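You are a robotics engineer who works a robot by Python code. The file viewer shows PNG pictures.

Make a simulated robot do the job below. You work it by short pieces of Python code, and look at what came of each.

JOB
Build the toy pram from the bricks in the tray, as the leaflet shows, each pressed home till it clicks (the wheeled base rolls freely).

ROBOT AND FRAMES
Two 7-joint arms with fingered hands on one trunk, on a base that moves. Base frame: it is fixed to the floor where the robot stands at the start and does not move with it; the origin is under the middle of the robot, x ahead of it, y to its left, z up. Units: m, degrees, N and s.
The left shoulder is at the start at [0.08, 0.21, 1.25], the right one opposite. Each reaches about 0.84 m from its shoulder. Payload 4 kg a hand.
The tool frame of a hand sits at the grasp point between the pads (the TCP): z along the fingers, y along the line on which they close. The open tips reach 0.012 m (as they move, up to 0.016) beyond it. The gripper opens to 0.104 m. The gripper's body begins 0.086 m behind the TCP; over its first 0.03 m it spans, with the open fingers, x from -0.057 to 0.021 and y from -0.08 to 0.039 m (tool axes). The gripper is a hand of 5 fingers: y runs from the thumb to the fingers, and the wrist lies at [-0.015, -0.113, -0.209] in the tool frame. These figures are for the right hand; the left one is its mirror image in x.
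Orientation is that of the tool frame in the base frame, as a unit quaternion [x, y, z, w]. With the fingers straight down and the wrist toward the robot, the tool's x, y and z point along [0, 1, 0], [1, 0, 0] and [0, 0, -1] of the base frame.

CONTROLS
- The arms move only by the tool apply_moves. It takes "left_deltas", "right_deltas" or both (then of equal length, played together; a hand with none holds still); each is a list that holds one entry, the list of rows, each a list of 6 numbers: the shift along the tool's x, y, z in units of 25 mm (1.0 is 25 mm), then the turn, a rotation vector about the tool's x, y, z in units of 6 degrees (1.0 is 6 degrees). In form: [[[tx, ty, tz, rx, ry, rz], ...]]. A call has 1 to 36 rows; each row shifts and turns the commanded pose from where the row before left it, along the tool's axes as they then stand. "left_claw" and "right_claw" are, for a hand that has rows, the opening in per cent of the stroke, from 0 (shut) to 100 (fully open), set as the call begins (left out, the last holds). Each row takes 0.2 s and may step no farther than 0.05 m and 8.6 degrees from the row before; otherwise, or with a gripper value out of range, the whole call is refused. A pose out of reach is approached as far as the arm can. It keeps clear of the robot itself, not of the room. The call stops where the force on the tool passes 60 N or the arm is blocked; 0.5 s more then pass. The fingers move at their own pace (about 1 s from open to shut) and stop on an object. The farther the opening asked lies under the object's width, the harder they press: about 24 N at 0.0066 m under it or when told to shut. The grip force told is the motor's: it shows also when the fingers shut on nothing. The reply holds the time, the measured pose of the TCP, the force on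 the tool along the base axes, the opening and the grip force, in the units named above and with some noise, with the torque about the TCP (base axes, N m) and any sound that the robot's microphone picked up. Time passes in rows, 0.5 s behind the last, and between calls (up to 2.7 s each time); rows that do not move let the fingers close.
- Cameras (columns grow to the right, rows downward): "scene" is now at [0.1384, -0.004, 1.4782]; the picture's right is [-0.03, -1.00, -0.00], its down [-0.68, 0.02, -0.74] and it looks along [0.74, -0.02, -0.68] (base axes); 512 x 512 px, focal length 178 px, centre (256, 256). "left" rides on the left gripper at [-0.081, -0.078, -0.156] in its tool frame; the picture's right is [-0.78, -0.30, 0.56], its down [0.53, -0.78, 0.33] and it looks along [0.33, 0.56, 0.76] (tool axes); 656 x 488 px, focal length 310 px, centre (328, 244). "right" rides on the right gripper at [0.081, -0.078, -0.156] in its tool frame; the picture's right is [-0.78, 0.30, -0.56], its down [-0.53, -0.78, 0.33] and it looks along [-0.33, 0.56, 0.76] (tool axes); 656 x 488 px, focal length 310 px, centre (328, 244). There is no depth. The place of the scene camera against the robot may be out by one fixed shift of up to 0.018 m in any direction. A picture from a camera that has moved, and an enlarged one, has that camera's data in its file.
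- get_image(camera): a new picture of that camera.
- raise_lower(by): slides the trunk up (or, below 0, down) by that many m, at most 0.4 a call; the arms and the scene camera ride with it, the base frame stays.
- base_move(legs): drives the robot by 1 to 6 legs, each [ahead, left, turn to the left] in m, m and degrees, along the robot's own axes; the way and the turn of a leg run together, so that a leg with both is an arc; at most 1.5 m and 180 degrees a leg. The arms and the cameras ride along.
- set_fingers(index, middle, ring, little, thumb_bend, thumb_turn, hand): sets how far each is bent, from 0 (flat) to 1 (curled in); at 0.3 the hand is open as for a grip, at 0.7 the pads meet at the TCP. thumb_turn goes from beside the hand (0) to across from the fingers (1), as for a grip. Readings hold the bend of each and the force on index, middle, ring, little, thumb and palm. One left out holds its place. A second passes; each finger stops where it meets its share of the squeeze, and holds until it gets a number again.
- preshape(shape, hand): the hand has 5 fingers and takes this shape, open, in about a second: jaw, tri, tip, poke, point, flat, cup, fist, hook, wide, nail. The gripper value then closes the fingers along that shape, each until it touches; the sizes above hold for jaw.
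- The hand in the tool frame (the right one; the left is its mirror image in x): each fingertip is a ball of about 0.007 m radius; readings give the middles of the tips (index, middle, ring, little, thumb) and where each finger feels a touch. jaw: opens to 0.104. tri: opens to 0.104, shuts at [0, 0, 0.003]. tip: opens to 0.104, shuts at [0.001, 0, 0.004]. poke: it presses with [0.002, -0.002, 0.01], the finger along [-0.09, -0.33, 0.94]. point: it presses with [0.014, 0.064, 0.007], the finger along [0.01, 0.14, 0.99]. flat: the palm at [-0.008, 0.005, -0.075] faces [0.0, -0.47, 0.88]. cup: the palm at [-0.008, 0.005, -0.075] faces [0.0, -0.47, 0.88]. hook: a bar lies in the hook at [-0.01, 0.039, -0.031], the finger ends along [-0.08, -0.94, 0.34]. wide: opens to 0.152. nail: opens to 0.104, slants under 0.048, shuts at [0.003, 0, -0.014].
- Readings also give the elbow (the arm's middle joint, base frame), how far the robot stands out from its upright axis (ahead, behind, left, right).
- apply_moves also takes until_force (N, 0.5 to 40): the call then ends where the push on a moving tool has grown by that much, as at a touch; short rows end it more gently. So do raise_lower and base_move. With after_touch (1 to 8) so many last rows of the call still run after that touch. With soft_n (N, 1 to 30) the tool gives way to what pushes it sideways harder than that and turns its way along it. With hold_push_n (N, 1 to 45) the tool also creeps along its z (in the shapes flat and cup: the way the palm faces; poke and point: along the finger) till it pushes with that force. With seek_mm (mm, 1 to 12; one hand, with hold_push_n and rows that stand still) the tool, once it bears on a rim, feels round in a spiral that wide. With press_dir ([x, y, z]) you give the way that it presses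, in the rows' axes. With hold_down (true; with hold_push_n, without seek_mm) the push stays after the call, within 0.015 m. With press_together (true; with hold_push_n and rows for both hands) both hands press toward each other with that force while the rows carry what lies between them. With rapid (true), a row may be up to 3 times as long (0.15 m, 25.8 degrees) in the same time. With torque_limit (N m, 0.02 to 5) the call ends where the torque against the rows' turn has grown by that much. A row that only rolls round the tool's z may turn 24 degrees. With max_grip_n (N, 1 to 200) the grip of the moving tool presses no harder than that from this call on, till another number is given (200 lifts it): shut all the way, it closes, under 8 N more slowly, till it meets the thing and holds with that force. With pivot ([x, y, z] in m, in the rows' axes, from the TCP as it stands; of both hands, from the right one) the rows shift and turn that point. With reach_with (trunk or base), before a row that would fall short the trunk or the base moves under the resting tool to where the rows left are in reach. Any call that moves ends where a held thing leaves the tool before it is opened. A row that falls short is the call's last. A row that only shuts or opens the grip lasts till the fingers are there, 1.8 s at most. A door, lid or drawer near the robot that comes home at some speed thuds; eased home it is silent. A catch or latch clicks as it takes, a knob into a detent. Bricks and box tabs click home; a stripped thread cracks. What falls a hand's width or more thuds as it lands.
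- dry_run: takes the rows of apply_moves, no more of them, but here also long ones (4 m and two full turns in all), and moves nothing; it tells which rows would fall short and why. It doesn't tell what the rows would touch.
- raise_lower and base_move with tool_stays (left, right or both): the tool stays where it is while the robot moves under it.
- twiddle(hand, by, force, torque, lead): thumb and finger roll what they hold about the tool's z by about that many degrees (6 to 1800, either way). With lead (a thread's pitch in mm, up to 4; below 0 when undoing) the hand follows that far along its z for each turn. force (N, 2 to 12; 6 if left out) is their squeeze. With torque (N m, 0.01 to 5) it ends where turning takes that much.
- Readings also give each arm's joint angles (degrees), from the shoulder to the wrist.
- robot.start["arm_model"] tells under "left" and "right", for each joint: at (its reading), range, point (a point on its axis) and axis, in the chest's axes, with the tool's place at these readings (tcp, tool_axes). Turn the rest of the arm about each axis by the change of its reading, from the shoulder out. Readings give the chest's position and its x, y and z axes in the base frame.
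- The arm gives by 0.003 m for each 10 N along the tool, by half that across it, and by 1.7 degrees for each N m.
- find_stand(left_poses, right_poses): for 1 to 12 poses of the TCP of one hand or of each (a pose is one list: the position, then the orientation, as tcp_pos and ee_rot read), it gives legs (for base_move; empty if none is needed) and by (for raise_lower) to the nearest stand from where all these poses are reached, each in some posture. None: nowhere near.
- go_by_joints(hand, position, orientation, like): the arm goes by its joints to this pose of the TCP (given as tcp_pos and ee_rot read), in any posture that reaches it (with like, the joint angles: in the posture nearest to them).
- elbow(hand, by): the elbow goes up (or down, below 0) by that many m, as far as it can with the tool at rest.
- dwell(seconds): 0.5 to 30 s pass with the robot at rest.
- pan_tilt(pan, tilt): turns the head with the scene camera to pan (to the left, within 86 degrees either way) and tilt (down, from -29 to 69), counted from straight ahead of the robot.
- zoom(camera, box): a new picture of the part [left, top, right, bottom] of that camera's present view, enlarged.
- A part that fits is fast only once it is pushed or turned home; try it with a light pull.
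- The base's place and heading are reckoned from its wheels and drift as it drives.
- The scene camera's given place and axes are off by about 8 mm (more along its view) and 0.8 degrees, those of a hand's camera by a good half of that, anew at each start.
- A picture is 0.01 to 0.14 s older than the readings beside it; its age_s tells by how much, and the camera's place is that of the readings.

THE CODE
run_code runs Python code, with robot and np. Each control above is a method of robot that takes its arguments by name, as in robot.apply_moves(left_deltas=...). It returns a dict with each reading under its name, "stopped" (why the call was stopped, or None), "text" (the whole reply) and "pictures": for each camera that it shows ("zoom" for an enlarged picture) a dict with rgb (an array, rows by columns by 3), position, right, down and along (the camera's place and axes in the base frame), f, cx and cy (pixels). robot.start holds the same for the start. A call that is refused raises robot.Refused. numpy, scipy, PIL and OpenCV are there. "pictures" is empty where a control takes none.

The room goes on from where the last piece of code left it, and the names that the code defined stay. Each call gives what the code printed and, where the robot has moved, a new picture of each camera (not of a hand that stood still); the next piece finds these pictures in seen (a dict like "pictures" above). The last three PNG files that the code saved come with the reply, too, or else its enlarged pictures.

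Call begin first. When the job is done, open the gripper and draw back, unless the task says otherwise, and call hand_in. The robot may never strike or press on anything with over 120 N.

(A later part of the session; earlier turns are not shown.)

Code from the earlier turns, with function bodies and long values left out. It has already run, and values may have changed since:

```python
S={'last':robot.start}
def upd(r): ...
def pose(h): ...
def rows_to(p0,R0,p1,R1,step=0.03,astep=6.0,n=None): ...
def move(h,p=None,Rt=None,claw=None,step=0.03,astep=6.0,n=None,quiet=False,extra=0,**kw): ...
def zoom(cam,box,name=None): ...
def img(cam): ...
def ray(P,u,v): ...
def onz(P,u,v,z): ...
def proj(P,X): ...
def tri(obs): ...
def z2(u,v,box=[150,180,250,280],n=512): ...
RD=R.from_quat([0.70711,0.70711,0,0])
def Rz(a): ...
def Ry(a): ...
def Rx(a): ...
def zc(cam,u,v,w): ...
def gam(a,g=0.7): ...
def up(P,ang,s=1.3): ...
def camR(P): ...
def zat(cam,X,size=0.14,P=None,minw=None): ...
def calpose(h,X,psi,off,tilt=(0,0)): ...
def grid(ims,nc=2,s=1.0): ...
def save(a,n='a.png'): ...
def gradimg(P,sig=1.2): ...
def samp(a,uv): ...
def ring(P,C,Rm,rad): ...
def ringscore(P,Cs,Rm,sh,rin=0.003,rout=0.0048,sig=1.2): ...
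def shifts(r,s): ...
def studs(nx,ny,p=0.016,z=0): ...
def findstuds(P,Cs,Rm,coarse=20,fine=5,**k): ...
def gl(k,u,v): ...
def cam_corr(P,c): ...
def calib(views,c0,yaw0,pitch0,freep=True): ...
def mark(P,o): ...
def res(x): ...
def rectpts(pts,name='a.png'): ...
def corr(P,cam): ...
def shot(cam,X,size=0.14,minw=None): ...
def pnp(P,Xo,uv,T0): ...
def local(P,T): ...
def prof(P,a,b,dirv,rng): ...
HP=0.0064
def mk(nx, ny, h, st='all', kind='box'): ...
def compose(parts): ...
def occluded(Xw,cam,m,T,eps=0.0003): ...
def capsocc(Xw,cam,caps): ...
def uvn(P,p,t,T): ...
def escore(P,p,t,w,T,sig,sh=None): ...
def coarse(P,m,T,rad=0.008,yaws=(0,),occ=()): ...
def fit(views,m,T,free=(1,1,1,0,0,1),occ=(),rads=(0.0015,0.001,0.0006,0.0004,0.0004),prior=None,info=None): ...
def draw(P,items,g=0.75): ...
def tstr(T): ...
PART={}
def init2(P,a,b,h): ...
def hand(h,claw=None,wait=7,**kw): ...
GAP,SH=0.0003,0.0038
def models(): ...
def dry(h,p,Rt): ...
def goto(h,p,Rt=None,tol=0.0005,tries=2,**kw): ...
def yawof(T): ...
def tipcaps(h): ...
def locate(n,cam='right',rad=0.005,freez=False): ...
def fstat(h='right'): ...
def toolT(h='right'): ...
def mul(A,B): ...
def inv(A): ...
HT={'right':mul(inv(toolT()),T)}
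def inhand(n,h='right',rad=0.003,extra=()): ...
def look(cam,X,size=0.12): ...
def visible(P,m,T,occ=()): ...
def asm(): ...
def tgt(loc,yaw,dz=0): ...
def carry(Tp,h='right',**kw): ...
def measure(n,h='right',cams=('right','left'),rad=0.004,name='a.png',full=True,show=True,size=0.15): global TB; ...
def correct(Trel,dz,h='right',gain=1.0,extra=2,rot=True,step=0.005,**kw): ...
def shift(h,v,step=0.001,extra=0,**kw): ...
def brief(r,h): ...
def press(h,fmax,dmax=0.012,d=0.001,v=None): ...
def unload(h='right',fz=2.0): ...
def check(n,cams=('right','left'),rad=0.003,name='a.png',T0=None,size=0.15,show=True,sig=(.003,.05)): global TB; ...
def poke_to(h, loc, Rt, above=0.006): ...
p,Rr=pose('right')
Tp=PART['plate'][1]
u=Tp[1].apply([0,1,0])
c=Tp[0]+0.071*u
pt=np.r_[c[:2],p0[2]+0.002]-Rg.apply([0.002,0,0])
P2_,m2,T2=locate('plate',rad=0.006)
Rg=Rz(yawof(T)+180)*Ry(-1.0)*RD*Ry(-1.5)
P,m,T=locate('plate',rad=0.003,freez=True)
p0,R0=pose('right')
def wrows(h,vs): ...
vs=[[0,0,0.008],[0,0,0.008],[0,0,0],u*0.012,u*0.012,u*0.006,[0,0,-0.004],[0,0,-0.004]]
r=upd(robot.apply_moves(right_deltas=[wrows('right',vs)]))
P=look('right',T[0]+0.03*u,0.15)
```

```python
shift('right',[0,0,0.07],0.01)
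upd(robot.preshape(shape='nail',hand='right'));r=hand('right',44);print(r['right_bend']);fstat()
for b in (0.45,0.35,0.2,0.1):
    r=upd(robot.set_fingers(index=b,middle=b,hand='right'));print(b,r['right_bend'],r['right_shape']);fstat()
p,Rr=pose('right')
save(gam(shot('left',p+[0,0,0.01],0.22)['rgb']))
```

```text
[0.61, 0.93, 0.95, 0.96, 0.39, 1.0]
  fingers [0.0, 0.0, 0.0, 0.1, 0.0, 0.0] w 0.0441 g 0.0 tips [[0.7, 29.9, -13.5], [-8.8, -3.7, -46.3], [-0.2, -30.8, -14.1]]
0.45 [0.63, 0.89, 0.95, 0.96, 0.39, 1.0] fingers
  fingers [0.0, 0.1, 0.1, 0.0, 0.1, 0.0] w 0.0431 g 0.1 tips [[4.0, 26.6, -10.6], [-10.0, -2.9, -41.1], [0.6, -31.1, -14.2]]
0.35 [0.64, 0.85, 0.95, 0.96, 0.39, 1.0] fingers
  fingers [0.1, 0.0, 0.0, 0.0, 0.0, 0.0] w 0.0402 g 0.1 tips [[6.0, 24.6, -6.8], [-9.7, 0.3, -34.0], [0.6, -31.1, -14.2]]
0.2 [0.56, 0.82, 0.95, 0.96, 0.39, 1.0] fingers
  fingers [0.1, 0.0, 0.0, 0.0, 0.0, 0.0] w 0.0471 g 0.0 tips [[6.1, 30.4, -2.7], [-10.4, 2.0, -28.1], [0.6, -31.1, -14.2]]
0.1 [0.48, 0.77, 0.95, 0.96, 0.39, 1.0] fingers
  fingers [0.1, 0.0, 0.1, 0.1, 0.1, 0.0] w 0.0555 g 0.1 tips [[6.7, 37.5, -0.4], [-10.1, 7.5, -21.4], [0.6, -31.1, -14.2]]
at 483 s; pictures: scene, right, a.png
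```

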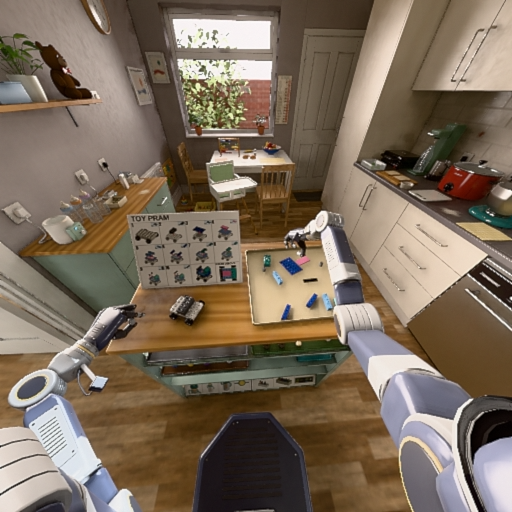

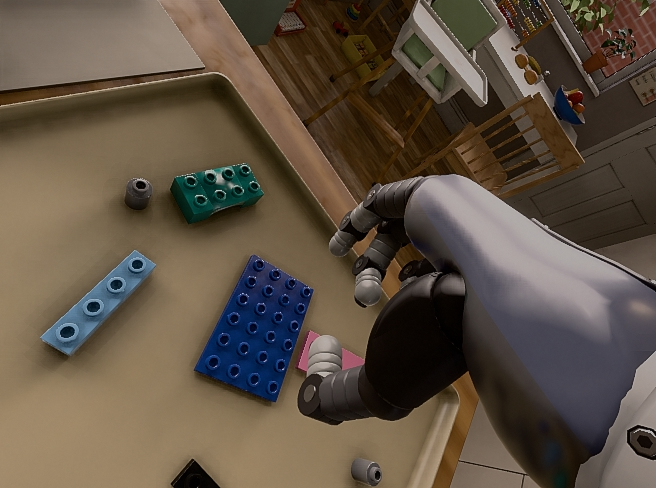

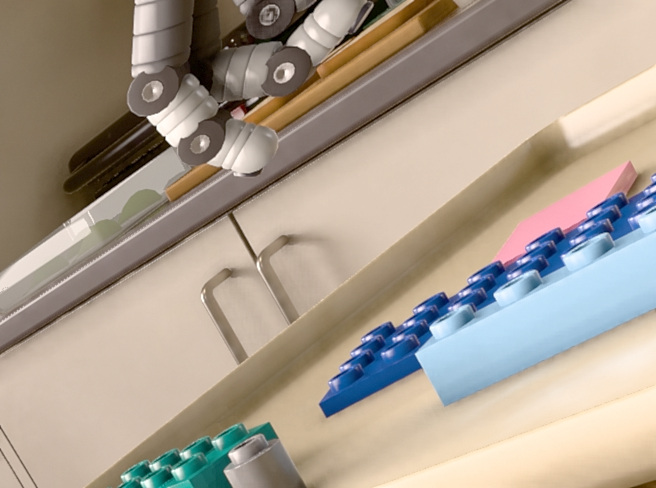

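```python
r=hand('right',None,wait=2,max_grip_n=10);print(r['right_shape'])
for b in (0.1,0.2,0.3,0.4,0.45,0.5):
    r=upd(robot.set_fingers(index=b,middle=b,hand='right'));r=upd(robot.dwell(seconds=2));print(b,r['right_bend'],r['right_shape']);fstat()
r=upd(robot.set_fingers(index=0.4,middle=0.4,hand='right'));r=upd(robot.dwell(seconds=2))
p,Rr=pose('right')
save(gam(shot('left',p+[0,0,0.01],0.34)['rgb']))
```

```text
fingers
0.1 [0.11, 0.27, 0.95, 0.96, 0.39, 1.0] fingers
  fingers [0.0, 0.0, 0.0, 0.0, 0.0, 0.0] w 0.101 g 0.1 tips [[9.3, 85.3, -13.1], [-11.3, 65.5, -2.8], [0.6, -31.1, -14.2]]
0.2 [0.2, 0.2, 0.95, 0.96, 0.39, 1.0] fingers
  fingers [0.0, 0.0, 0.0, 0.0, 0.1, 0.0] w 0.0887 g 0.0 tips [[7.9, 72.2, -3.5], [-11.1, 76.0, 1.3], [0.6, -31.1, -14.2]]
0.3 [0.31, 0.3, 0.95, 0.96, 0.39, 1.0] fingers
  fingers [0.1, 0.1, 0.1, 0.0, 0.0, 0.0] w 0.0743 g 0.0 tips [[6.3, 56.7, 2.7], [-11.3, 59.4, 3.3], [0.6, -31.1, -14.2]]
0.4 [0.28, 0.4, 0.95, 0.96, 0.39, 1.0] fingers
  fingers [0.1, 0.1, 0.1, 0.1, 0.1, 0.1] w 0.0789 g 0.0 tips [[6.6, 62.5, 2.4], [-10.8, 46.6, 4.9], [0.6, -31.1, -14.2]]
0.45 [0.29, 0.45, 0.95, 0.96, 0.39, 1.0] fingers
  fingers [0.1, 0.1, 0.0, 0.0, 0.1, 0.0] w 0.077 g 0.0 tips [[7.3, 59.6, 1.4], [-10.3, 39.6, 3.4], [0.6, -31.1, -14.2]]
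0.5 [0.33, 0.5, 0.95, 0.96, 0.39, 1.0] fingers
  fingers [0.1, 0.0, 0.0, 0.0, 0.0, 0.0] w 0.0715 g 0.0 tips [[7.2, 53.6, 3.7], [-10.7, 33.7, 4.6], [0.6, -31.1, -14.2]]
at 506 s; pictures: scene, right, a.png
```

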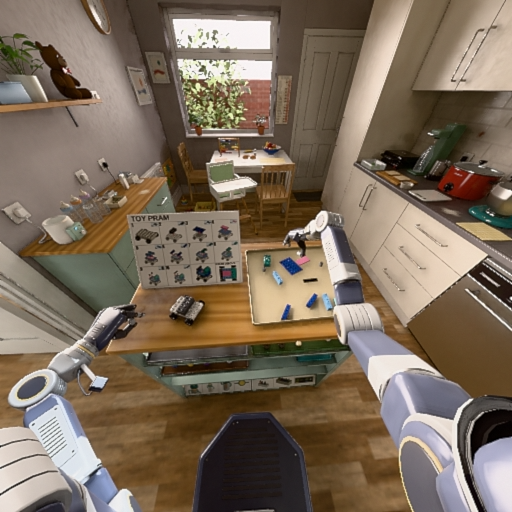

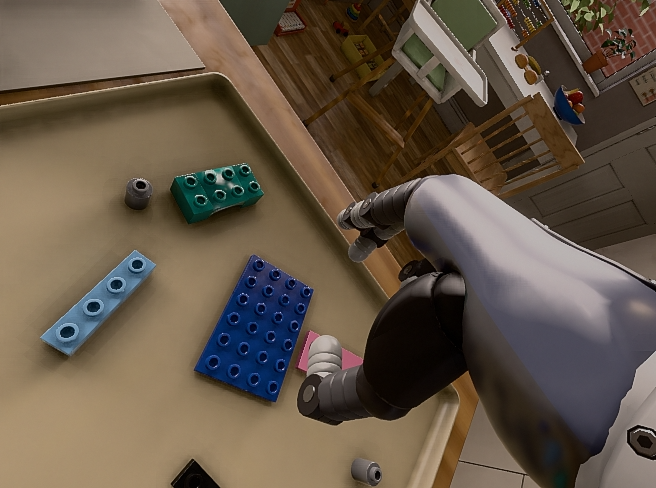

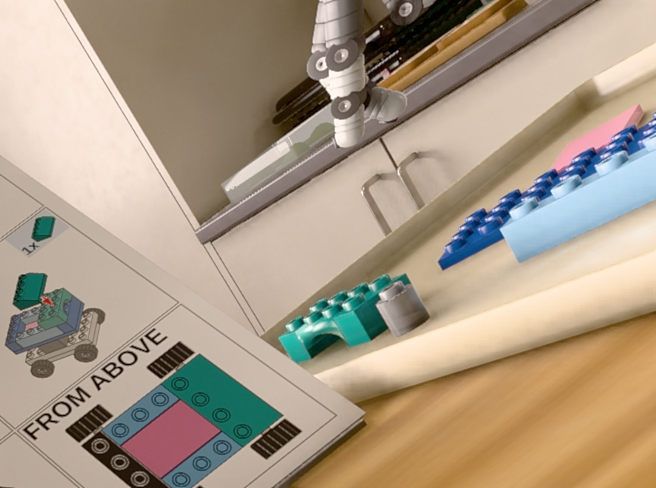

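```python
for b in (0.3,0.36,0.36,0.45,0.35):
    r=upd(robot.set_fingers(index=b,middle=b,hand='right'));print(b,r['right_bend'],end=' ');r=upd(robot.dwell(seconds=1.5));print(r['right_bend']);fstat()
save(np.zeros((8,8,3),np.uint8))
```

```text
0.3 [0.32, 0.31, 0.95, 0.96, 0.39, 1.0] [0.3, 0.3, 0.95, 0.96, 0.39, 1.0]
  fingers [0.0, 0.1, 0.0, 0.1, 0.0, 0.1] w 0.0761 g 0.0 tips [[5.6, 58.8, 3.7], [-10.9, 58.8, 3.7], [0.6, -31.1, -14.2]]
0.36 [0.3, 0.36, 0.95, 0.96, 0.39, 1.0] [0.3, 0.36, 0.95, 0.96, 0.39, 1.0]
  fingers [0.0, 0.0, 0.0, 0.1, 0.1, 0.0] w 0.0761 g 0.2 tips [[5.6, 58.8, 3.7], [-10.7, 51.2, 3.5], [0.6, -31.1, -14.2]]
0.36 [0.3, 0.36, 0.95, 0.96, 0.39, 1.0] [0.3, 0.36, 0.95, 0.96, 0.39, 1.0]
  fingers [0.0, 0.1, 0.0, 0.0, 0.1, 0.0] w 0.0761 g 0.1 tips [[5.6, 58.8, 3.7], [-10.7, 51.2, 3.5], [0.6, -31.1, -14.2]]
0.45 [0.29, 0.45, 0.95, 0.96, 0.39, 1.0] [0.29, 0.45, 0.95, 0.96, 0.39, 1.0]
  fingers [0.0, 0.1, 0.1, 0.0, 0.0, 0.1] w 0.0767 g 0.1 tips [[7.6, 59.1, 2.5], [-10.9, 40.7, 4.2], [0.6, -31.1, -14.2]]
0.35 [0.29, 0.35, 0.95, 0.96, 0.39, 1.0] [0.29, 0.35, 0.95, 0.96, 0.39, 1.0]
  fingers [0.0, 0.1, 0.0, 0.1, 0.1, 0.1] w 0.0776 g 0.0 tips [[7.8, 60.4, 2.2], [-11.2, 51.9, 3.7], [0.6, -31.1, -14.2]]
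at 519 s; pictures: scene, a.png
```

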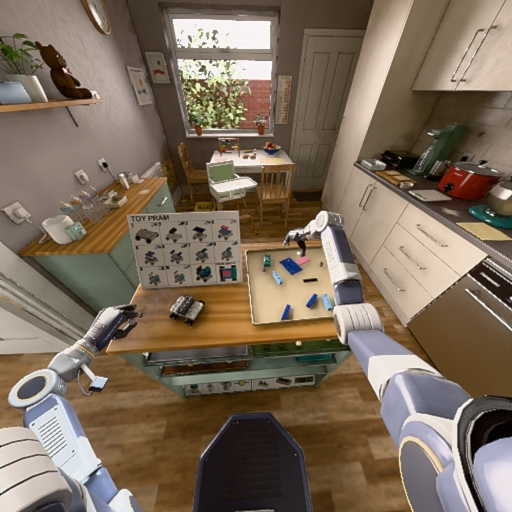

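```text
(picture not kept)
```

```python
for b in (0.5,0.55,0.6,0.65,0.5,0.4):
    r=upd(robot.set_fingers(index=b,hand='right'));print(b,r['right_bend'][0],end=' ');r=upd(robot.dwell(seconds=1.5));print(r['right_bend'][0],r['right_fingertips'][0])
print(r['text'][:50]); print([l for l in r['text'].split('\n') if 'touch' in l or 'feel' in l])
save(np.zeros((8,8,3),np.uint8))
```

```text
0.5 0.36 0.37 [0.006, 0.0481, 0.0061]
0.55 0.45 0.47 [0.0058, 0.0336, 0.0056]
0.6 0.53 0.53 [0.0068, 0.0256, 0.0068]
0.65 0.64 0.65 [0.0061, 0.014, 0.0049]
0.5 0.57 0.5 [0.0057, 0.0338, 0.004]
0.4 0.4 0.4 [0.0066, 0.0459, 0.0042]
clock: 534.1
left_tcp_pos: [0.6463, 0.3434, 0.9594
[]
at 534 s; pictures: scene, right, a.png
```

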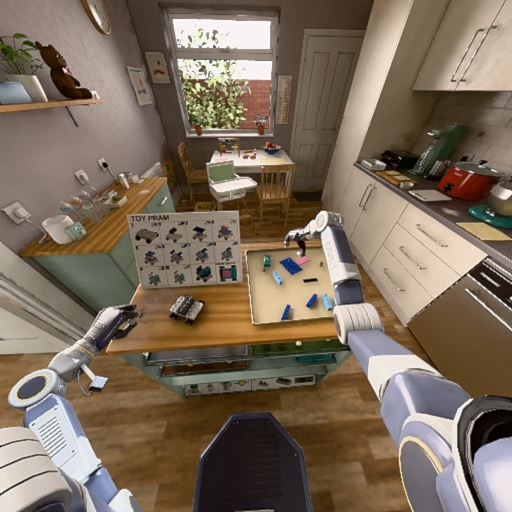

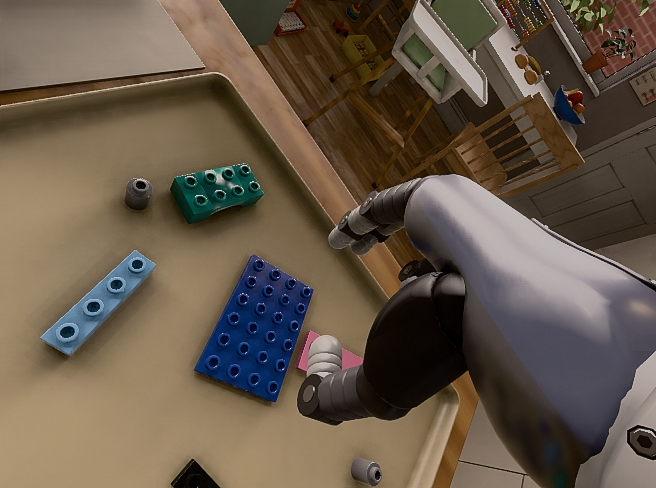

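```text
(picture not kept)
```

```python
for b in (0.35,0.45,0.36):
    r=upd(robot.set_fingers(index=b,middle=b,hand='right'));r=upd(robot.dwell(seconds=1));fstat()
P,m,T=locate('plate',rad=0.005);Tk=PART['pink'][1]
Rg=Rz(27)*RD;tp=np.array(S['last']['right_fingertips'])[:2].mean(0)
X=Tk[0]+[0,0,HP+0.007+0.008]
goto('right',X-Rg.apply(tp)+[0,0,0.03],Rg);goto('right',X-Rg.apply(tp),Rg)
r=shift('right',[0,0,-0.014],0.001,until_force=2);brief(r,'right')
p0,R0=pose('right');d=u*0.035
r=upd(robot.apply_moves(right_deltas=[rows_to(p0,R0,p0+d,R0,0.003)],hold_push_n=2));brief(r,'right')
shift('right',[0,0,0.05],0.008)
PART['pink']=('pink',(Tk[0]+d,Tk[1]))
Rg=Rz(yawof(T)+90)*Ry(-12.3)*RD
CG=np.array([0,0.011,-0.005])
goto('right',T[0]+[0,0,0.05]-Rg.apply(CG),Rg)
P,m,T=locate('plate',rad=0.005);P2_,m2,T2=locate('pink',rad=0.01)
save(grid([draw(P,[(m,T)]),draw(P2_,[(m2,T2)])]))
```

```text
fingers [0.0, 0.1, 0.0, 0.0, 0.1, 0.0] w 0.0706 g 0.1 tips [[5.5, 52.8, 4.5], [-11.2, 51.9, 3.7], [0.6, -31.1, -14.2]]
  fingers [0.0, 0.1, 0.1, 0.0, 0.0, 0.1] w 0.0694 g 0.1 tips [[7.3, 52.2, 3.7], [-11.2, 40.4, 4.1], [0.6, -31.1, -14.2]]
  fingers [0.1, 0.0, 0.1, 0.1, 0.0, 0.1] w 0.0739 g 0.0 tips [[5.6, 55.9, 2.3], [-10.8, 51.0, 4.1], [0.6, -31.1, -14.2]]
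plate (0.9115 -0.2061 0.8890) tilt 0.0 0.0 yaw -151.0 (1327, 0.127)
right t 548.6 pos [0.8971, -0.2937, 0.9073] F [-0.1, -0.9, -0.3] w 0.0771 g 0.8 stop: stopped in row 10 (right hand): the force on the tool changed by as much as was asked; the commanded pose now 
right t 551.5 pos [0.9134, -0.3249, 0.9048] F [-0.1, 0.6, 0.0] w 0.0774 g 0.1 stop: 
plate (0.9115 -0.2050 0.8890) tilt 0.0 0.0 yaw -151.1 (1065, 0.179)
pink (0.9576 -0.2972 0.8890) tilt 0.0 0.0 yaw -61.9 (57, 0.076)
at 558 s; pictures: scene, right, a.png
```

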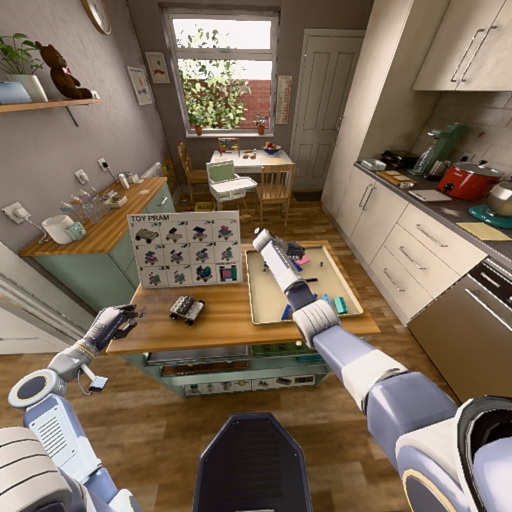

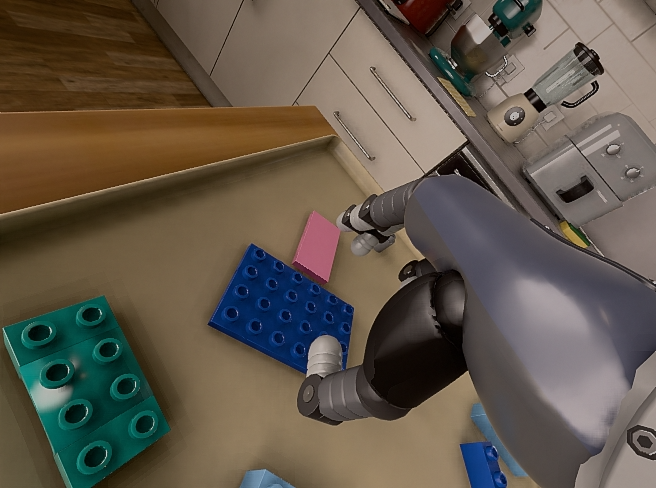

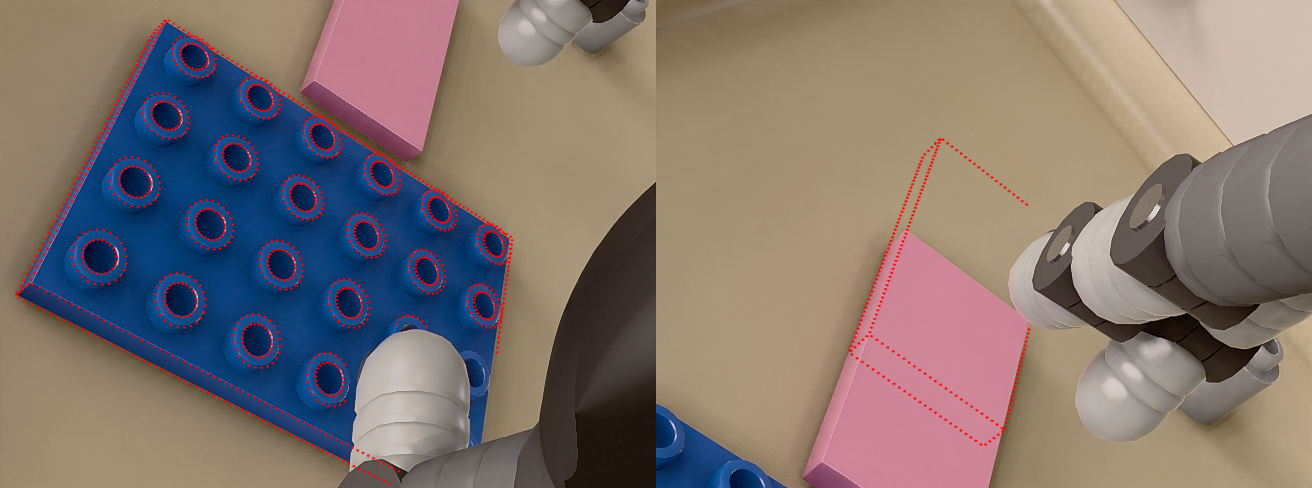

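```python
PART['pink']=('pink',Tk)
shift('right',[0,0,0.02],0.01)
upd(robot.preshape(shape='tri',hand='right'))
Rg=Rz(27)*RD
move('right',np.r_[Tk[0][:2],0.95],Rg,claw=42,quiet=True)
goto('right',np.r_[Tk[0][:2]+0.012*u[:2],0.93],Rg)
P,m,T=locate('pink',rad=0.006);P2_,m2,T2=locate('r2',rad=0.006)
goto('right',np.r_[T[0][:2]+0.004*u[:2],0.91],Rg)
r=shift('right',[0,0,-0.016],0.001,until_force=2);brief(r,'right')
r=hand('right',24,wait=10,max_grip_n=3,hold_push_n=2);fstat()
p0,R0=pose('right');d=np.array([0.028,-0.03,0]);print(dry('right',p0+d,Rz(-20)*R0))
r=upd(robot.apply_moves(right_deltas=[rows_to(p0,R0,p0+d,Rz(-20)*R0,0.003,2)],hold_push_n=2));brief(r,'right')
PART['pink']=('pink',(T[0]+d,Rz(-20)*T[1]))
hand('right',44,max_grip_n=10);shift('right',[0,0,0.05],0.008,extra=1)
P,m,T=locate('pink',rad=0.008);P2_,m2,T2=locate('r2',rad=0.006)
save(grid([draw(P,[(m,T)]),draw(P2_,[(m2,T2)])],2,0.7))
```

```text
pink (0.9438 -0.2711 0.8890) tilt 0.0 0.0 yaw -61.8 (218, 0.037)
r2 (0.9117 -0.3494 0.8890) tilt 0.0 0.0 yaw -44.1 (148, 0.089)
right t 570.6 pos [0.9458, -0.2762, 0.9003] F [0.9, 0.7, 1.0] w 0.0438 g 0.0 stop: stopped in row 12 (right hand): the force on the tool changed by as much as was asked; the commanded pose now 
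  fingers [1.5, 1.6, 0.0, 0.0, 2.8, 0.0] w 0.0271 g 2.7 tips [[8.6, 19.8, 3.2], [-8.8, 20.1, 3.7], [0.7, -21.9, 3.2]]
every row is in reach
right t 576.7 pos [0.9747, -0.3086, 0.9022] F [-0.2, 0.6, 2.1] w 0.0269 g 3.2 stop: 
pink (0.9699 -0.2992 0.8890) tilt 0.0 0.0 yaw -83.4 (213, 0.044)
r2 (0.9095 -0.3484 0.8890) tilt 0.0 0.0 yaw -44.1 (142, 0.115)
at 582 s; pictures: scene, right, a.png
```

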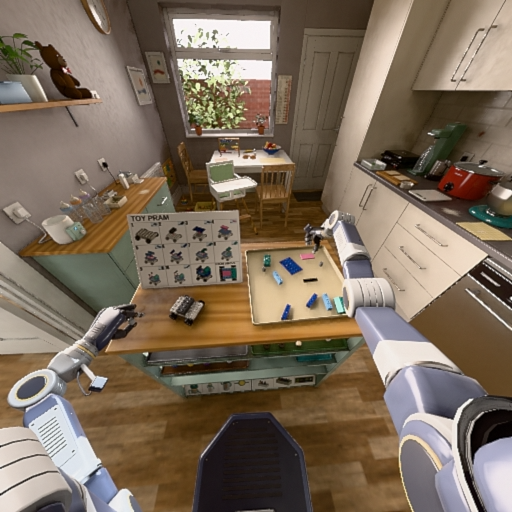

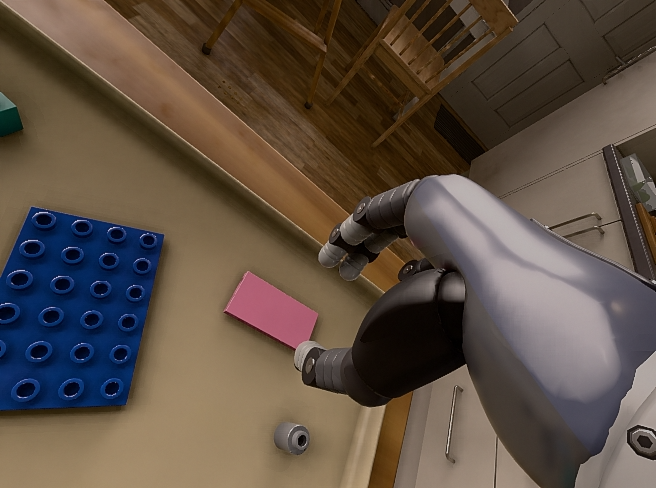

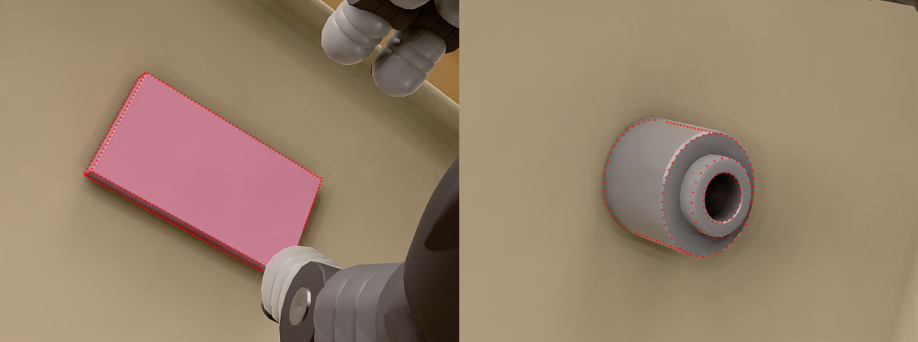

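```python
T=PART['plate'][1];Rg=Rz(yawof(T)+90)*Ry(-12.3)*RD
move('right',T[0]+[0,0,0.08]-Rg.apply(CG),Rg,quiet=True)
upd(robot.preshape(shape='nail',hand='right'));r=hand('right',44)
for b in (0.2,0.65,0.36):
    r=upd(robot.set_fingers(index=b,middle=min(b,0.5),hand='right'));r=upd(robot.dwell(seconds=2.5));fstat()
tp=np.array(S['last']['right_fingertips']);CG=np.array([-0.001,(tp[:2,1].mean()+tp[4,1])/2,(tp[:2,2].mean()+tp[4,2])/2]);print(CG)
Rg=Rz(yawof(T)+90)*Ry(-11.3)*RD
goto('right',T[0]+[0,0,0.022]-Rg.apply(CG),Rg)
P,m,T=locate('plate',rad=0.005,freez=True);Rg=Rz(yawof(T)+90)*Ry(-11.3)*RD
goto('right',T[0]+[0,0,0.018]-Rg.apply(CG),Rg)
r=shift('right',[0,0,-0.018],0.001,until_force=2);brief(r,'right');fstat()
def tips_in(T,h='right'):
    Tt=toolT(h);return (T[1].inv().apply(Tt[1].apply(S['last'][h+'_fingertips'])+Tt[0]-T[0])*1000).round(1)[[0,1,4]]
P,m,T=locate('plate',rad=0.003,freez=True);print(tips_in(T))
save(grid([draw(P,[(m,T)]),gam(shot('left',T[0]+[0,0,.01],0.16)['rgb'])]))
```

```text
fingers [0.0, 0.1, 0.1, 0.0, 0.1, 0.1] w 0.0611 g 0.0 tips [[5.4, 43.4, -0.4], [-9.9, 26.8, -10.5], [1.6, -31.1, -15.1]]
  fingers [0.1, 0.0, 0.0, 0.0, 0.0, 0.0] w 0.0334 g 0.0 tips [[6.0, 13.8, 4.0], [-11.3, 32.5, 4.8], [1.6, -31.1, -15.1]]
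  fingers [0.1, 0.0, 0.1, 0.0, 0.0, 0.1] w 0.0693 g 0.1 tips [[6.1, 50.6, 3.8], [-11.2, 50.9, 4.1], [1.6, -31.1, -15.1]]
[-0.001   0.0098 -0.0056]
plate (0.9116 -0.2070 0.8886) tilt 0.0 0.0 yaw -151.1 (1082, 0.109)
right t 607.5 pos [0.9094, -0.2, 0.8911] F [-0.2, 0.1, 0.2] w 0.0693 g 0.9 stop: stopped in row 14 (right hand): the force on the tool changed by as much as was asked; the commanded pose now 
  fingers [0.0, 0.8, 0.1, 0.0, 0.0, 0.1] w 0.0693 g 0.9 tips [[6.1, 50.6, 3.8], [-10.0, 50.4, 3.5], [1.6, -31.1, -15.1]]
plate (0.9119 -0.2055 0.8890) tilt 0.0 0.0 yaw -151.1 (1001, 0.109)
[[ -5.8  43.7   7.7]
 [ 10.3  43.4   8. ]
 [ -1.5 -40.1   9.9]]
at 607 s; pictures: scene, right, a.png
```

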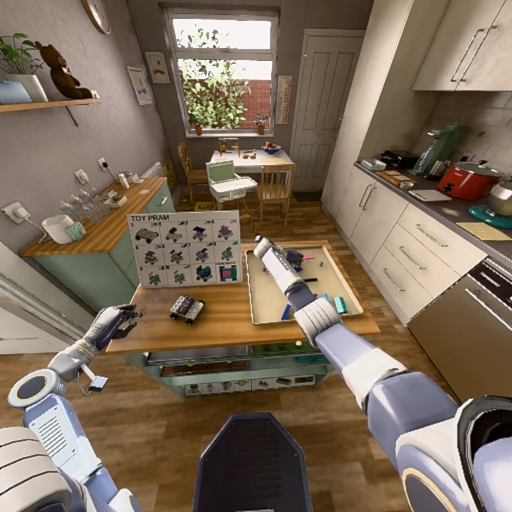

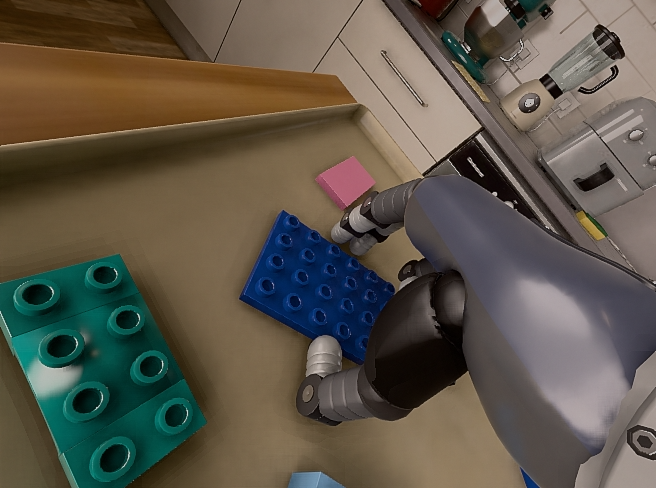

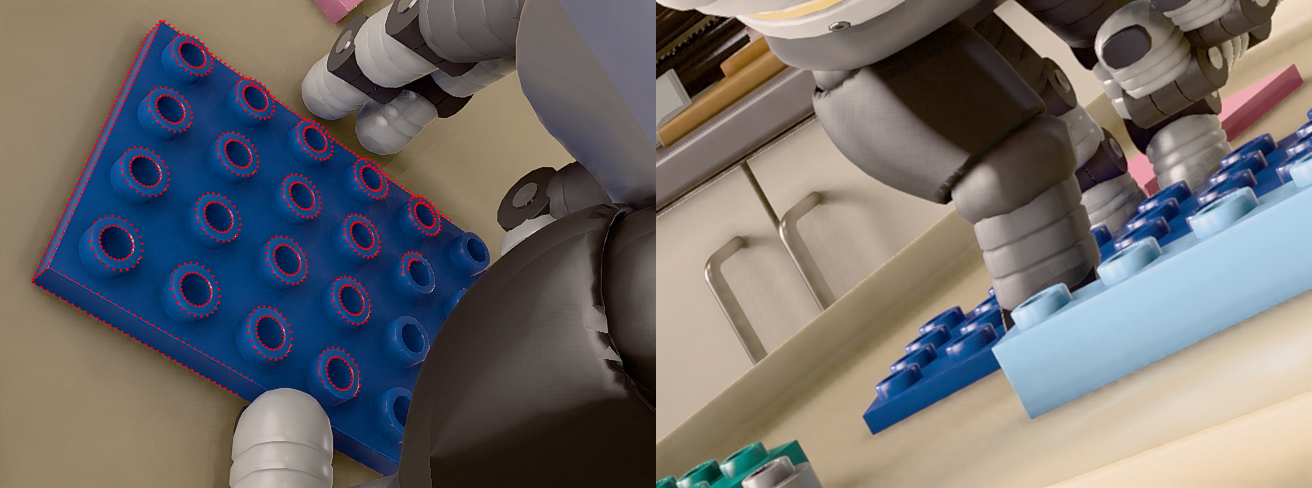

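```python
r=hand('right',None,wait=6,hold_push_n=3,max_grip_n=4);brief(r,'right');fstat()
r=upd(robot.set_fingers(index=0.57,middle=0.5,hand='right'));fstat()
for i in range(3):
    r=hand('right',None,wait=8,hold_push_n=3);brief(r,'right');fstat()
P,m,T=locate('plate',rad=0.005,freez=True);print(tips_in(T))
save(draw(P,[(m,T)]))
```

```text
right t 608.8 pos [0.9093, -0.2017, 0.8902] F [-1.1, 1.3, 2.6] w 0.0693 g 1.7 stop: 
  fingers [0.0, 2.8, 0.0, 0.0, 0.0, 0.0] w 0.0693 g 1.7 tips [[6.1, 50.6, 3.8], [-11.3, 51.1, 4.0], [1.6, -31.1, -15.1]]
  fingers [1.1, 1.6, 0.0, 0.0, 0.1, 0.1] w 0.0664 g 1.0 tips [[6.6, 48.2, 5.3], [-10.0, 51.1, 4.3], [1.6, -31.1, -15.1]]
right t 612.1 pos [0.9106, -0.1994, 0.8905] F [-0.8, 1.2, 3.9] w 0.0669 g 1.8 stop: 
  fingers [1.5, 2.1, 0.0, 0.1, 0.1, 0.0] w 0.0669 g 1.8 tips [[6.1, 49.1, 5.1], [-9.0, 49.3, 3.0], [1.6, -31.1, -15.1]]
right t 614.0 pos [0.91, -0.2, 0.89] F [-0.7, 0.0, 2.8] w 0.0673 g 1.2 stop: 
  fingers [1.7, 1.0, 0.0, 0.1, 0.0, 0.0] w 0.0673 g 1.2 tips [[6.4, 49.0, 5.4], [-8.7, 51.3, 4.6], [1.6, -31.1, -15.1]]
right t 615.8 pos [0.9103, -0.2001, 0.8898] F [-0.4, -0.4, 3.1] w 0.0676 g 1.9 stop: 
  fingers [1.6, 1.3, 0.1, 0.0, 0.1, 0.0] w 0.0676 g 1.9 tips [[6.4, 49.0, 5.4], [-10.4, 50.6, 3.2], [1.6, -31.1, -15.1]]
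plate (0.9116 -0.2071 0.8877) tilt 0.0 0.0 yaw -151.0 (991, 0.109)
[[ -6.6  42.3   4.9]
 [ 10.2  43.4   7.5]
 [ -2.1 -40.3   8.8]]
at 616 s; pictures: scene, a.png
```

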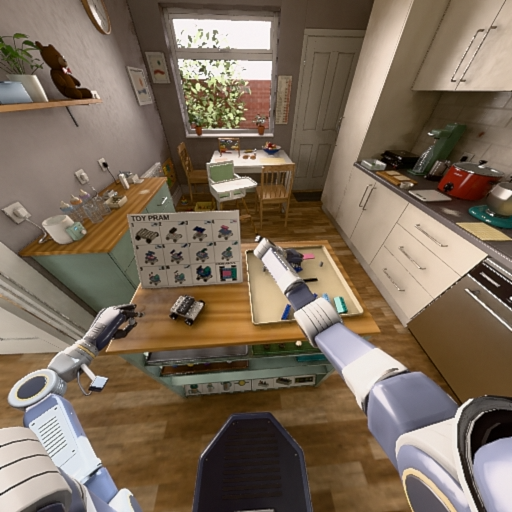

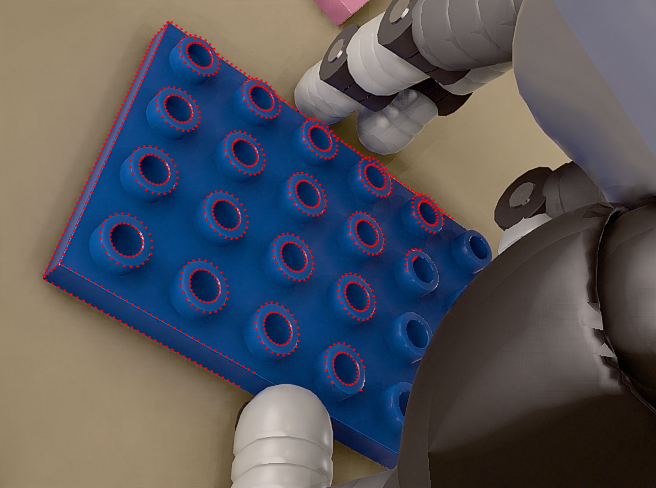

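```python
r=shift('right',[0,0,0.0035],0.001,extra=2);brief(r,'right');fstat()
r=upd(robot.set_fingers(index=0.58,middle=0.51,hand='right'));fstat()
r=upd(robot.dwell(seconds=2.5));brief(r,'right');fstat()
P,m,T=locate('plate',rad=0.005,freez=True);print(tips_in(T))
save(draw(P,[(m,T)]))
```

```text
right t 617.1 pos [0.9085, -0.202, 0.8915] F [0.6, 0.0, -1.4] w 0.067 g 0.0 stop: 
  fingers [0.1, 0.1, 0.0, 0.0, 0.1, 0.0] w 0.067 g 0.0 tips [[6.7, 47.0, 4.2], [-10.4, 50.6, 3.2], [1.6, -31.1, -15.1]]
  fingers [0.9, 0.9, 0.0, 0.0, 0.8, 0.0] w 0.0622 g 1.5 tips [[7.0, 43.1, 6.2], [-10.9, 42.5, 3.2], [1.6, -31.1, -15.1]]
right t 620.9 pos [0.9094, -0.2008, 0.8923] F [0.4, -0.5, 2.5] w 0.0622 g 1.5 stop: 
  fingers [0.9, 1.4, 0.1, 0.1, 1.2, 0.0] w 0.0622 g 1.5 tips [[7.0, 43.1, 6.2], [-11.2, 42.3, 4.1], [1.6, -31.1, -15.1]]
plate (0.9111 -0.2062 0.8893) tilt 0.0 0.0 yaw -151.1 (996, 0.109)
[[ -6.4  38.6   5.8]
 [ 11.8  37.3   7.8]
 [ -1.2 -38.4  11.9]]
at 621 s; pictures: scene, right, a.png
```

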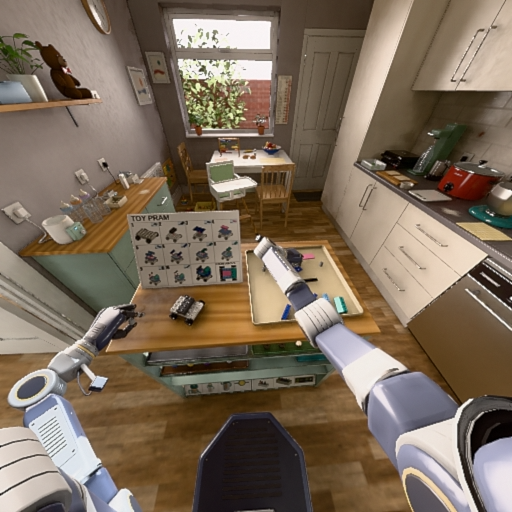

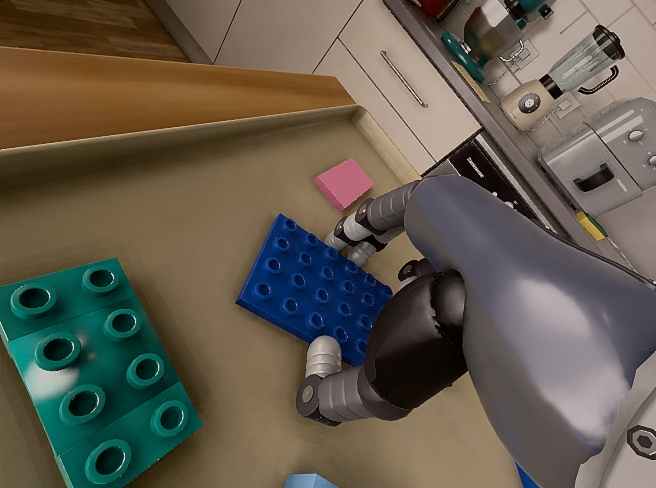

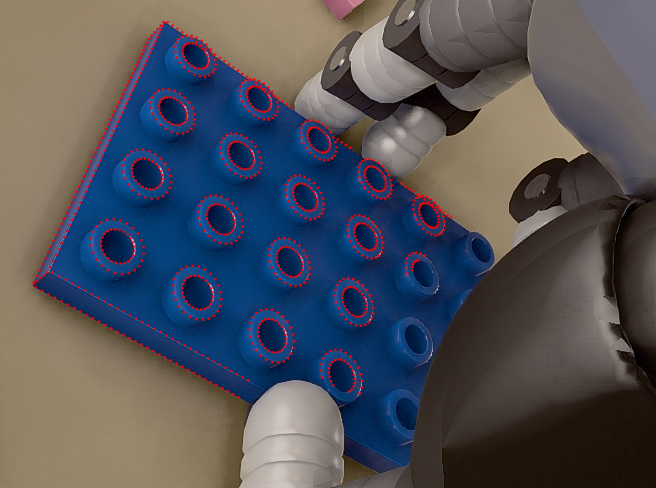

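```python
r=upd(robot.apply_moves(right_deltas=[[[0,0,0,-0.1,0,0]]*5+[[0]*6]*5],pivot=[0,0.043,0.005],hold_push_n=4));brief(r,'right');fstat()
P,m,T=locate('plate',rad=0.003,freez=True);print(tips_in(T))
r=hand('right',None,wait=2,max_grip_n=12)
r=upd(robot.set_fingers(index=0.62,middle=0.55,hand='right'));fstat()
r=hand('right',None,wait=8,hold_push_n=4);brief(r,'right');fstat()
P,m,T=locate('plate',rad=0.003,freez=True);print(tips_in(T))
save(draw(P,[(m,T)]))
```

```text
right t 622.8 pos [0.9095, -0.2006, 0.8914] F [0.6, -1.3, 2.6] w 0.0622 g 2.3 stop: stopped in row 7 (right hand): the held thing left the tool; the commanded pose is now the measured one
  fingers [0.6, 1.4, 0.1, 0.0, 3.4, 0.1] w 0.0622 g 2.3 tips [[7.0, 43.1, 6.2], [-11.2, 42.3, 4.1], [1.6, -31.1, -15.1]]
plate (0.9121 -0.2053 0.8888) tilt 0.0 0.0 yaw -151.0 (977, 0.109)
[[ -7.   38.2   6.4]
 [ 11.2  37.    8.2]
 [ -1.3 -39.    8.4]]
  fingers [3.8, 2.1, 0.0, 0.0, 5.8, 0.1] w 0.0608 g 5.3 tips [[7.3, 40.4, 5.5], [-12.0, 42.3, 4.0], [0.9, -32.0, -13.9]]
right t 626.0 pos [0.9093, -0.2009, 0.8919] F [-0.1, -0.2, 3.6] w 0.0608 g 5.9 stop: 
  fingers [3.5, 2.1, 0.0, 0.0, 6.7, 0.0] w 0.0608 g 5.9 tips [[7.3, 40.4, 5.5], [-12.0, 42.3, 4.0], [0.9, -32.0, -13.9]]
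plate (0.9108 -0.2044 0.8882) tilt 0.0 0.0 yaw -150.8 (978, 0.108)
[[ -6.9  36.3   6.9]
 [ 12.4  37.8   8.8]
 [ -0.5 -38.6   7.6]]
at 626 s; pictures: scene, right, a.png
```

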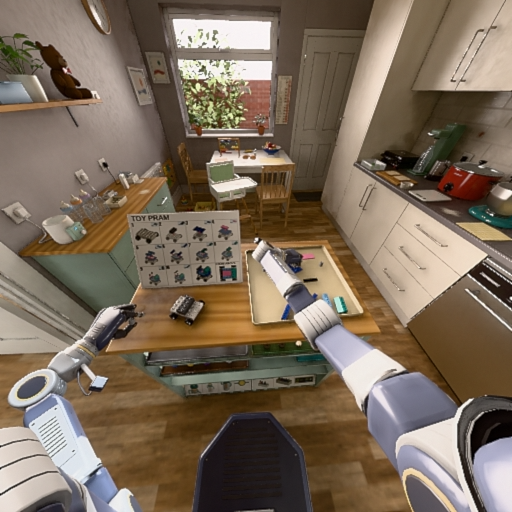

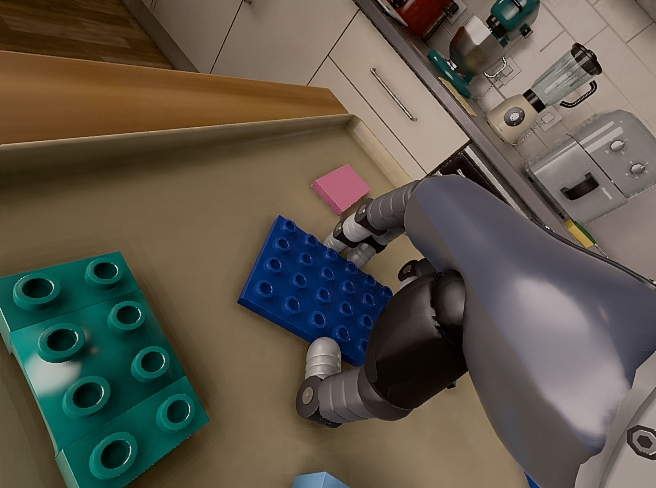

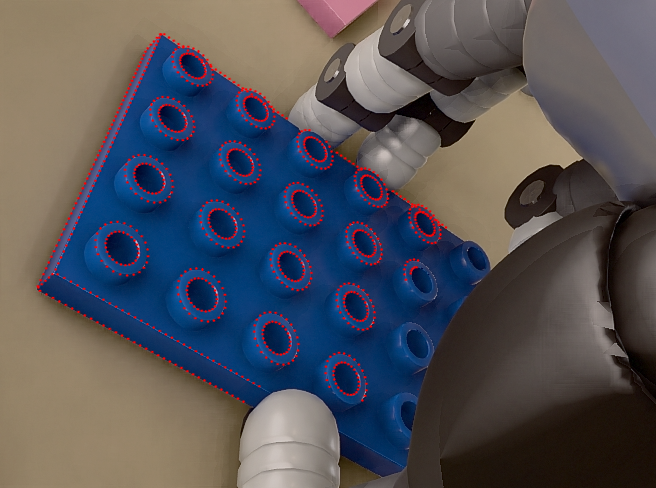

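```python
r=upd(robot.apply_moves(right_deltas=[[[0,0,0,0.05,0.1,0]]*4+[[0]*6]*6],pivot=[0,-0.032,-0.01],hold_push_n=6));brief(r,'right');fstat()
P,m,T=locate('plate',rad=0.003,freez=True);print(tips_in(T));HT['right']=mul(inv(toolT()),T)
r=shift('right',[0,0,0.014],0.004,extra=1);brief(r,'right');fstat()
P,m,T=inhand('plate',rad=0.003);print(tips_in(T))
ims=[draw(P,[(m,T)])]
r=upd(robot.dwell(seconds=3));fstat()
P,m,T=inhand('plate',rad=0);print(tips_in(T));ims.append(draw(P,[(m,T)]))
save(grid(ims))
```

```text
right t 628.2 pos [0.9097, -0.2009, 0.8918] F [-0.2, -1.3, 6.3] w 0.0608 g 6.6 stop: 
  fingers [3.5, 4.6, 0.0, 0.0, 5.2, 0.0] w 0.0608 g 6.6 tips [[7.3, 40.4, 5.5], [-12.4, 40.9, 3.8], [0.9, -32.0, -13.9]]
plate (0.9109 -0.2039 0.8879) tilt 0.0 0.0 yaw -150.8 (976, 0.109)
[[ -7.3  36.6   6.6]
 [ 12.5  36.8   7.6]
 [ -0.2 -38.3   8.1]]
right t 629.9 pos [0.9095, -0.2007, 0.9029] F [0.3, -0.3, -0.5] w 0.0549 g 0.0 stop: stopped in row 5 (right hand): the held thing left the tool; the commanded pose is now the measured one
  fingers [0.0, 0.0, 0.0, 0.0, 0.0, 0.0] w 0.0549 g 0.0 tips [[6.6, 34.7, 5.5], [-11.3, 36.5, 4.6], [1.6, -31.6, -13.8]]
held (0.9125 -0.2017 0.8982) tilt -1.9 0.1 yaw -148.6 (273, 0.155) in tool [2.9 1.5 3.5]
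[[ -2.5  32.7   6.8]
 [ 15.5  33.7   7.5]
 [  0.6 -36.5   8. ]]
  fingers [0.1, 0.1, 0.0, 0.0, 0.0, 0.0] w 0.0549 g 0.0 tips [[6.6, 34.7, 5.5], [-11.3, 36.5, 4.6], [1.6, -31.6, -13.8]]
held (0.9132 -0.2017 0.8974) tilt -3.9 0.6 yaw -147.3 (363, 0.099) in tool [3.5 1.7 4.3]
[[ -1.2  32.    8.8]
 [ 16.7  32.5   9.6]
 [  0.3 -37.2   7.4]]
at 633 s; pictures: scene, right, a.png
```

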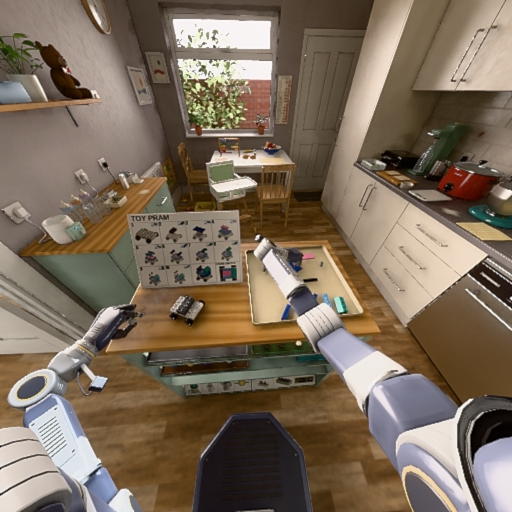

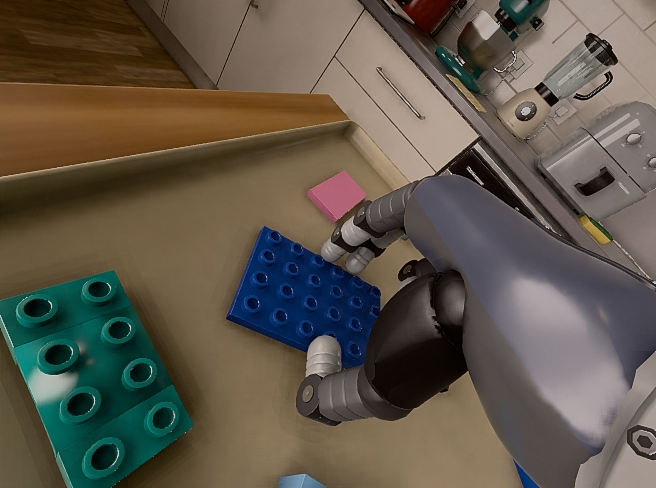

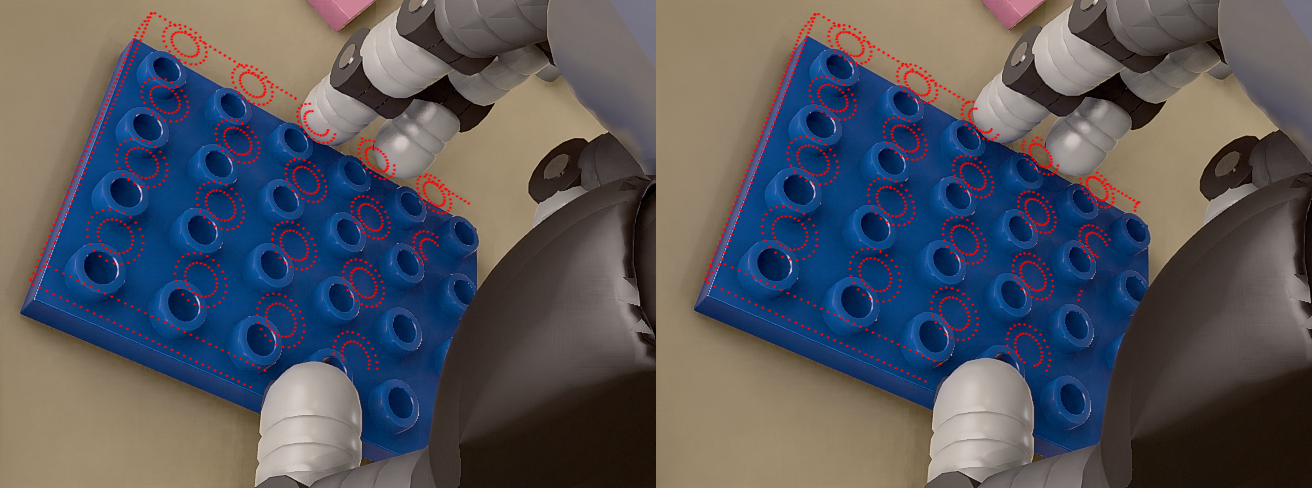

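```python
shift('right',[0,0,0.03],0.01)
P,m,T=locate('plate',rad=0.008)
upd(robot.preshape(shape='poke',hand='right'))
Rp=Rz(yawof(T)+90)*Ry(10)*RD;tip=np.array(S['last']['right_fingertips'][0]);print(tip)
for nm,loc in (('stud',(0.008,0.008,HP+SH)),('gap',(0.0,0.016,HP+SH)),('floor',(0,0.055,0))):
    X=T[0]+T[1].apply(loc)+[0,0,0.007+0.007]
    goto('right',X-Rp.apply(tip)+[0,0,0.01],Rp);goto('right',X-Rp.apply(tip),Rp)
    r=shift('right',[0,0,-0.016],0.001,until_force=1.5);P,m,T2=locate('plate',rad=0.003,freez=True)
    print(nm,r['right_tcp_pos'],tips_in(T2)[0])
    shift('right',[0,0,0.02],0.005)
shift('right',[0,0,0.04],0.01)
upd(robot.preshape(shape='nail',hand='right'));r=hand('right',46,max_grip_n=12);fstat()
for tt in (0.9,0.8,0.65,0.5,0.8):
    upd(robot.set_fingers(thumb_turn=tt,hand='right'));r=upd(robot.dwell(seconds=1));print(tt,r['right_bend']);fstat()
save(np.zeros((8,8,3),np.uint8))
```

```text
plate (0.9132 -0.2022 0.8890) tilt 0.0 0.0 yaw -146.5 (1142, 0.129)
[0.0011 0.004  0.0044]
plate (0.9125 -0.2027 0.8877) tilt 0.0 0.0 yaw -146.6 (1035, 0.109)
stud [0.9063, -0.213, 0.9108] [ 9.5  2.  20.5]
plate (0.9134 -0.2022 0.8887) tilt 0.0 0.0 yaw -146.5 (913, 0.109)
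gap [0.9199, -0.2124, 0.9067] [-1.3 11.4 14.7]
plate (0.9127 -0.2017 0.8881) tilt 0.0 0.0 yaw -146.5 (1295, 0.109)
floor [0.9385, -0.2471, 0.8994] [ 1.7 49.8  7.8]
  fingers [0.0, 0.0, 0.0, 0.0, 0.1, 0.0] w 0.0487 g 0.1 tips [[1.2, 31.2, -13.8], [-8.7, -3.7, -48.0], [1.0, -31.0, -14.5]]
0.9 [0.6, 0.93, 0.95, 0.96, 0.39, 0.89]
  fingers [0.0, 0.0, 0.1, 0.1, 0.0, 0.0] w 0.0541 g 0.1 tips [[1.2, 31.2, -13.8], [-8.7, -3.7, -48.0], [25.9, -33.1, -16.0]]
0.8 [0.6, 0.93, 0.95, 0.96, 0.38, 0.79]
  fingers [0.0, 0.0, 0.0, 0.0, 0.1, 0.0] w 0.0582 g 0.0 tips [[1.2, 31.2, -13.8], [-8.7, -3.7, -48.0], [35.8, -33.4, -19.8]]
0.65 [0.6, 0.93, 0.95, 0.96, 0.39, 0.64]
  fingers [0.0, 0.0, 0.1, 0.0, 0.0, 0.0] w 0.0655 g 0.0 tips [[1.2, 31.2, -13.8], [-8.7, -3.7, -48.0], [50.8, -29.7, -27.7]]
0.5 [0.6, 0.93, 0.95, 0.96, 0.38, 0.49]
  fingers [0.1, 0.1, 0.1, 0.1, 0.0, 0.0] w 0.0739 g 0.0 tips [[1.2, 31.2, -13.8], [-8.7, -3.7, -48.0], [64.2, -27.0, -37.5]]
0.8 [0.6, 0.93, 0.95, 0.96, 0.38, 0.79]
  fingers [0.0, 0.1, 0.1, 0.0, 0.0, 0.0] w 0.0582 g 0.1 tips [[1.2, 31.2, -13.8], [-8.7, -3.7, -48.0], [37.5, -33.2, -20.6]]
at 677 s; pictures: scene, right, a.png
```

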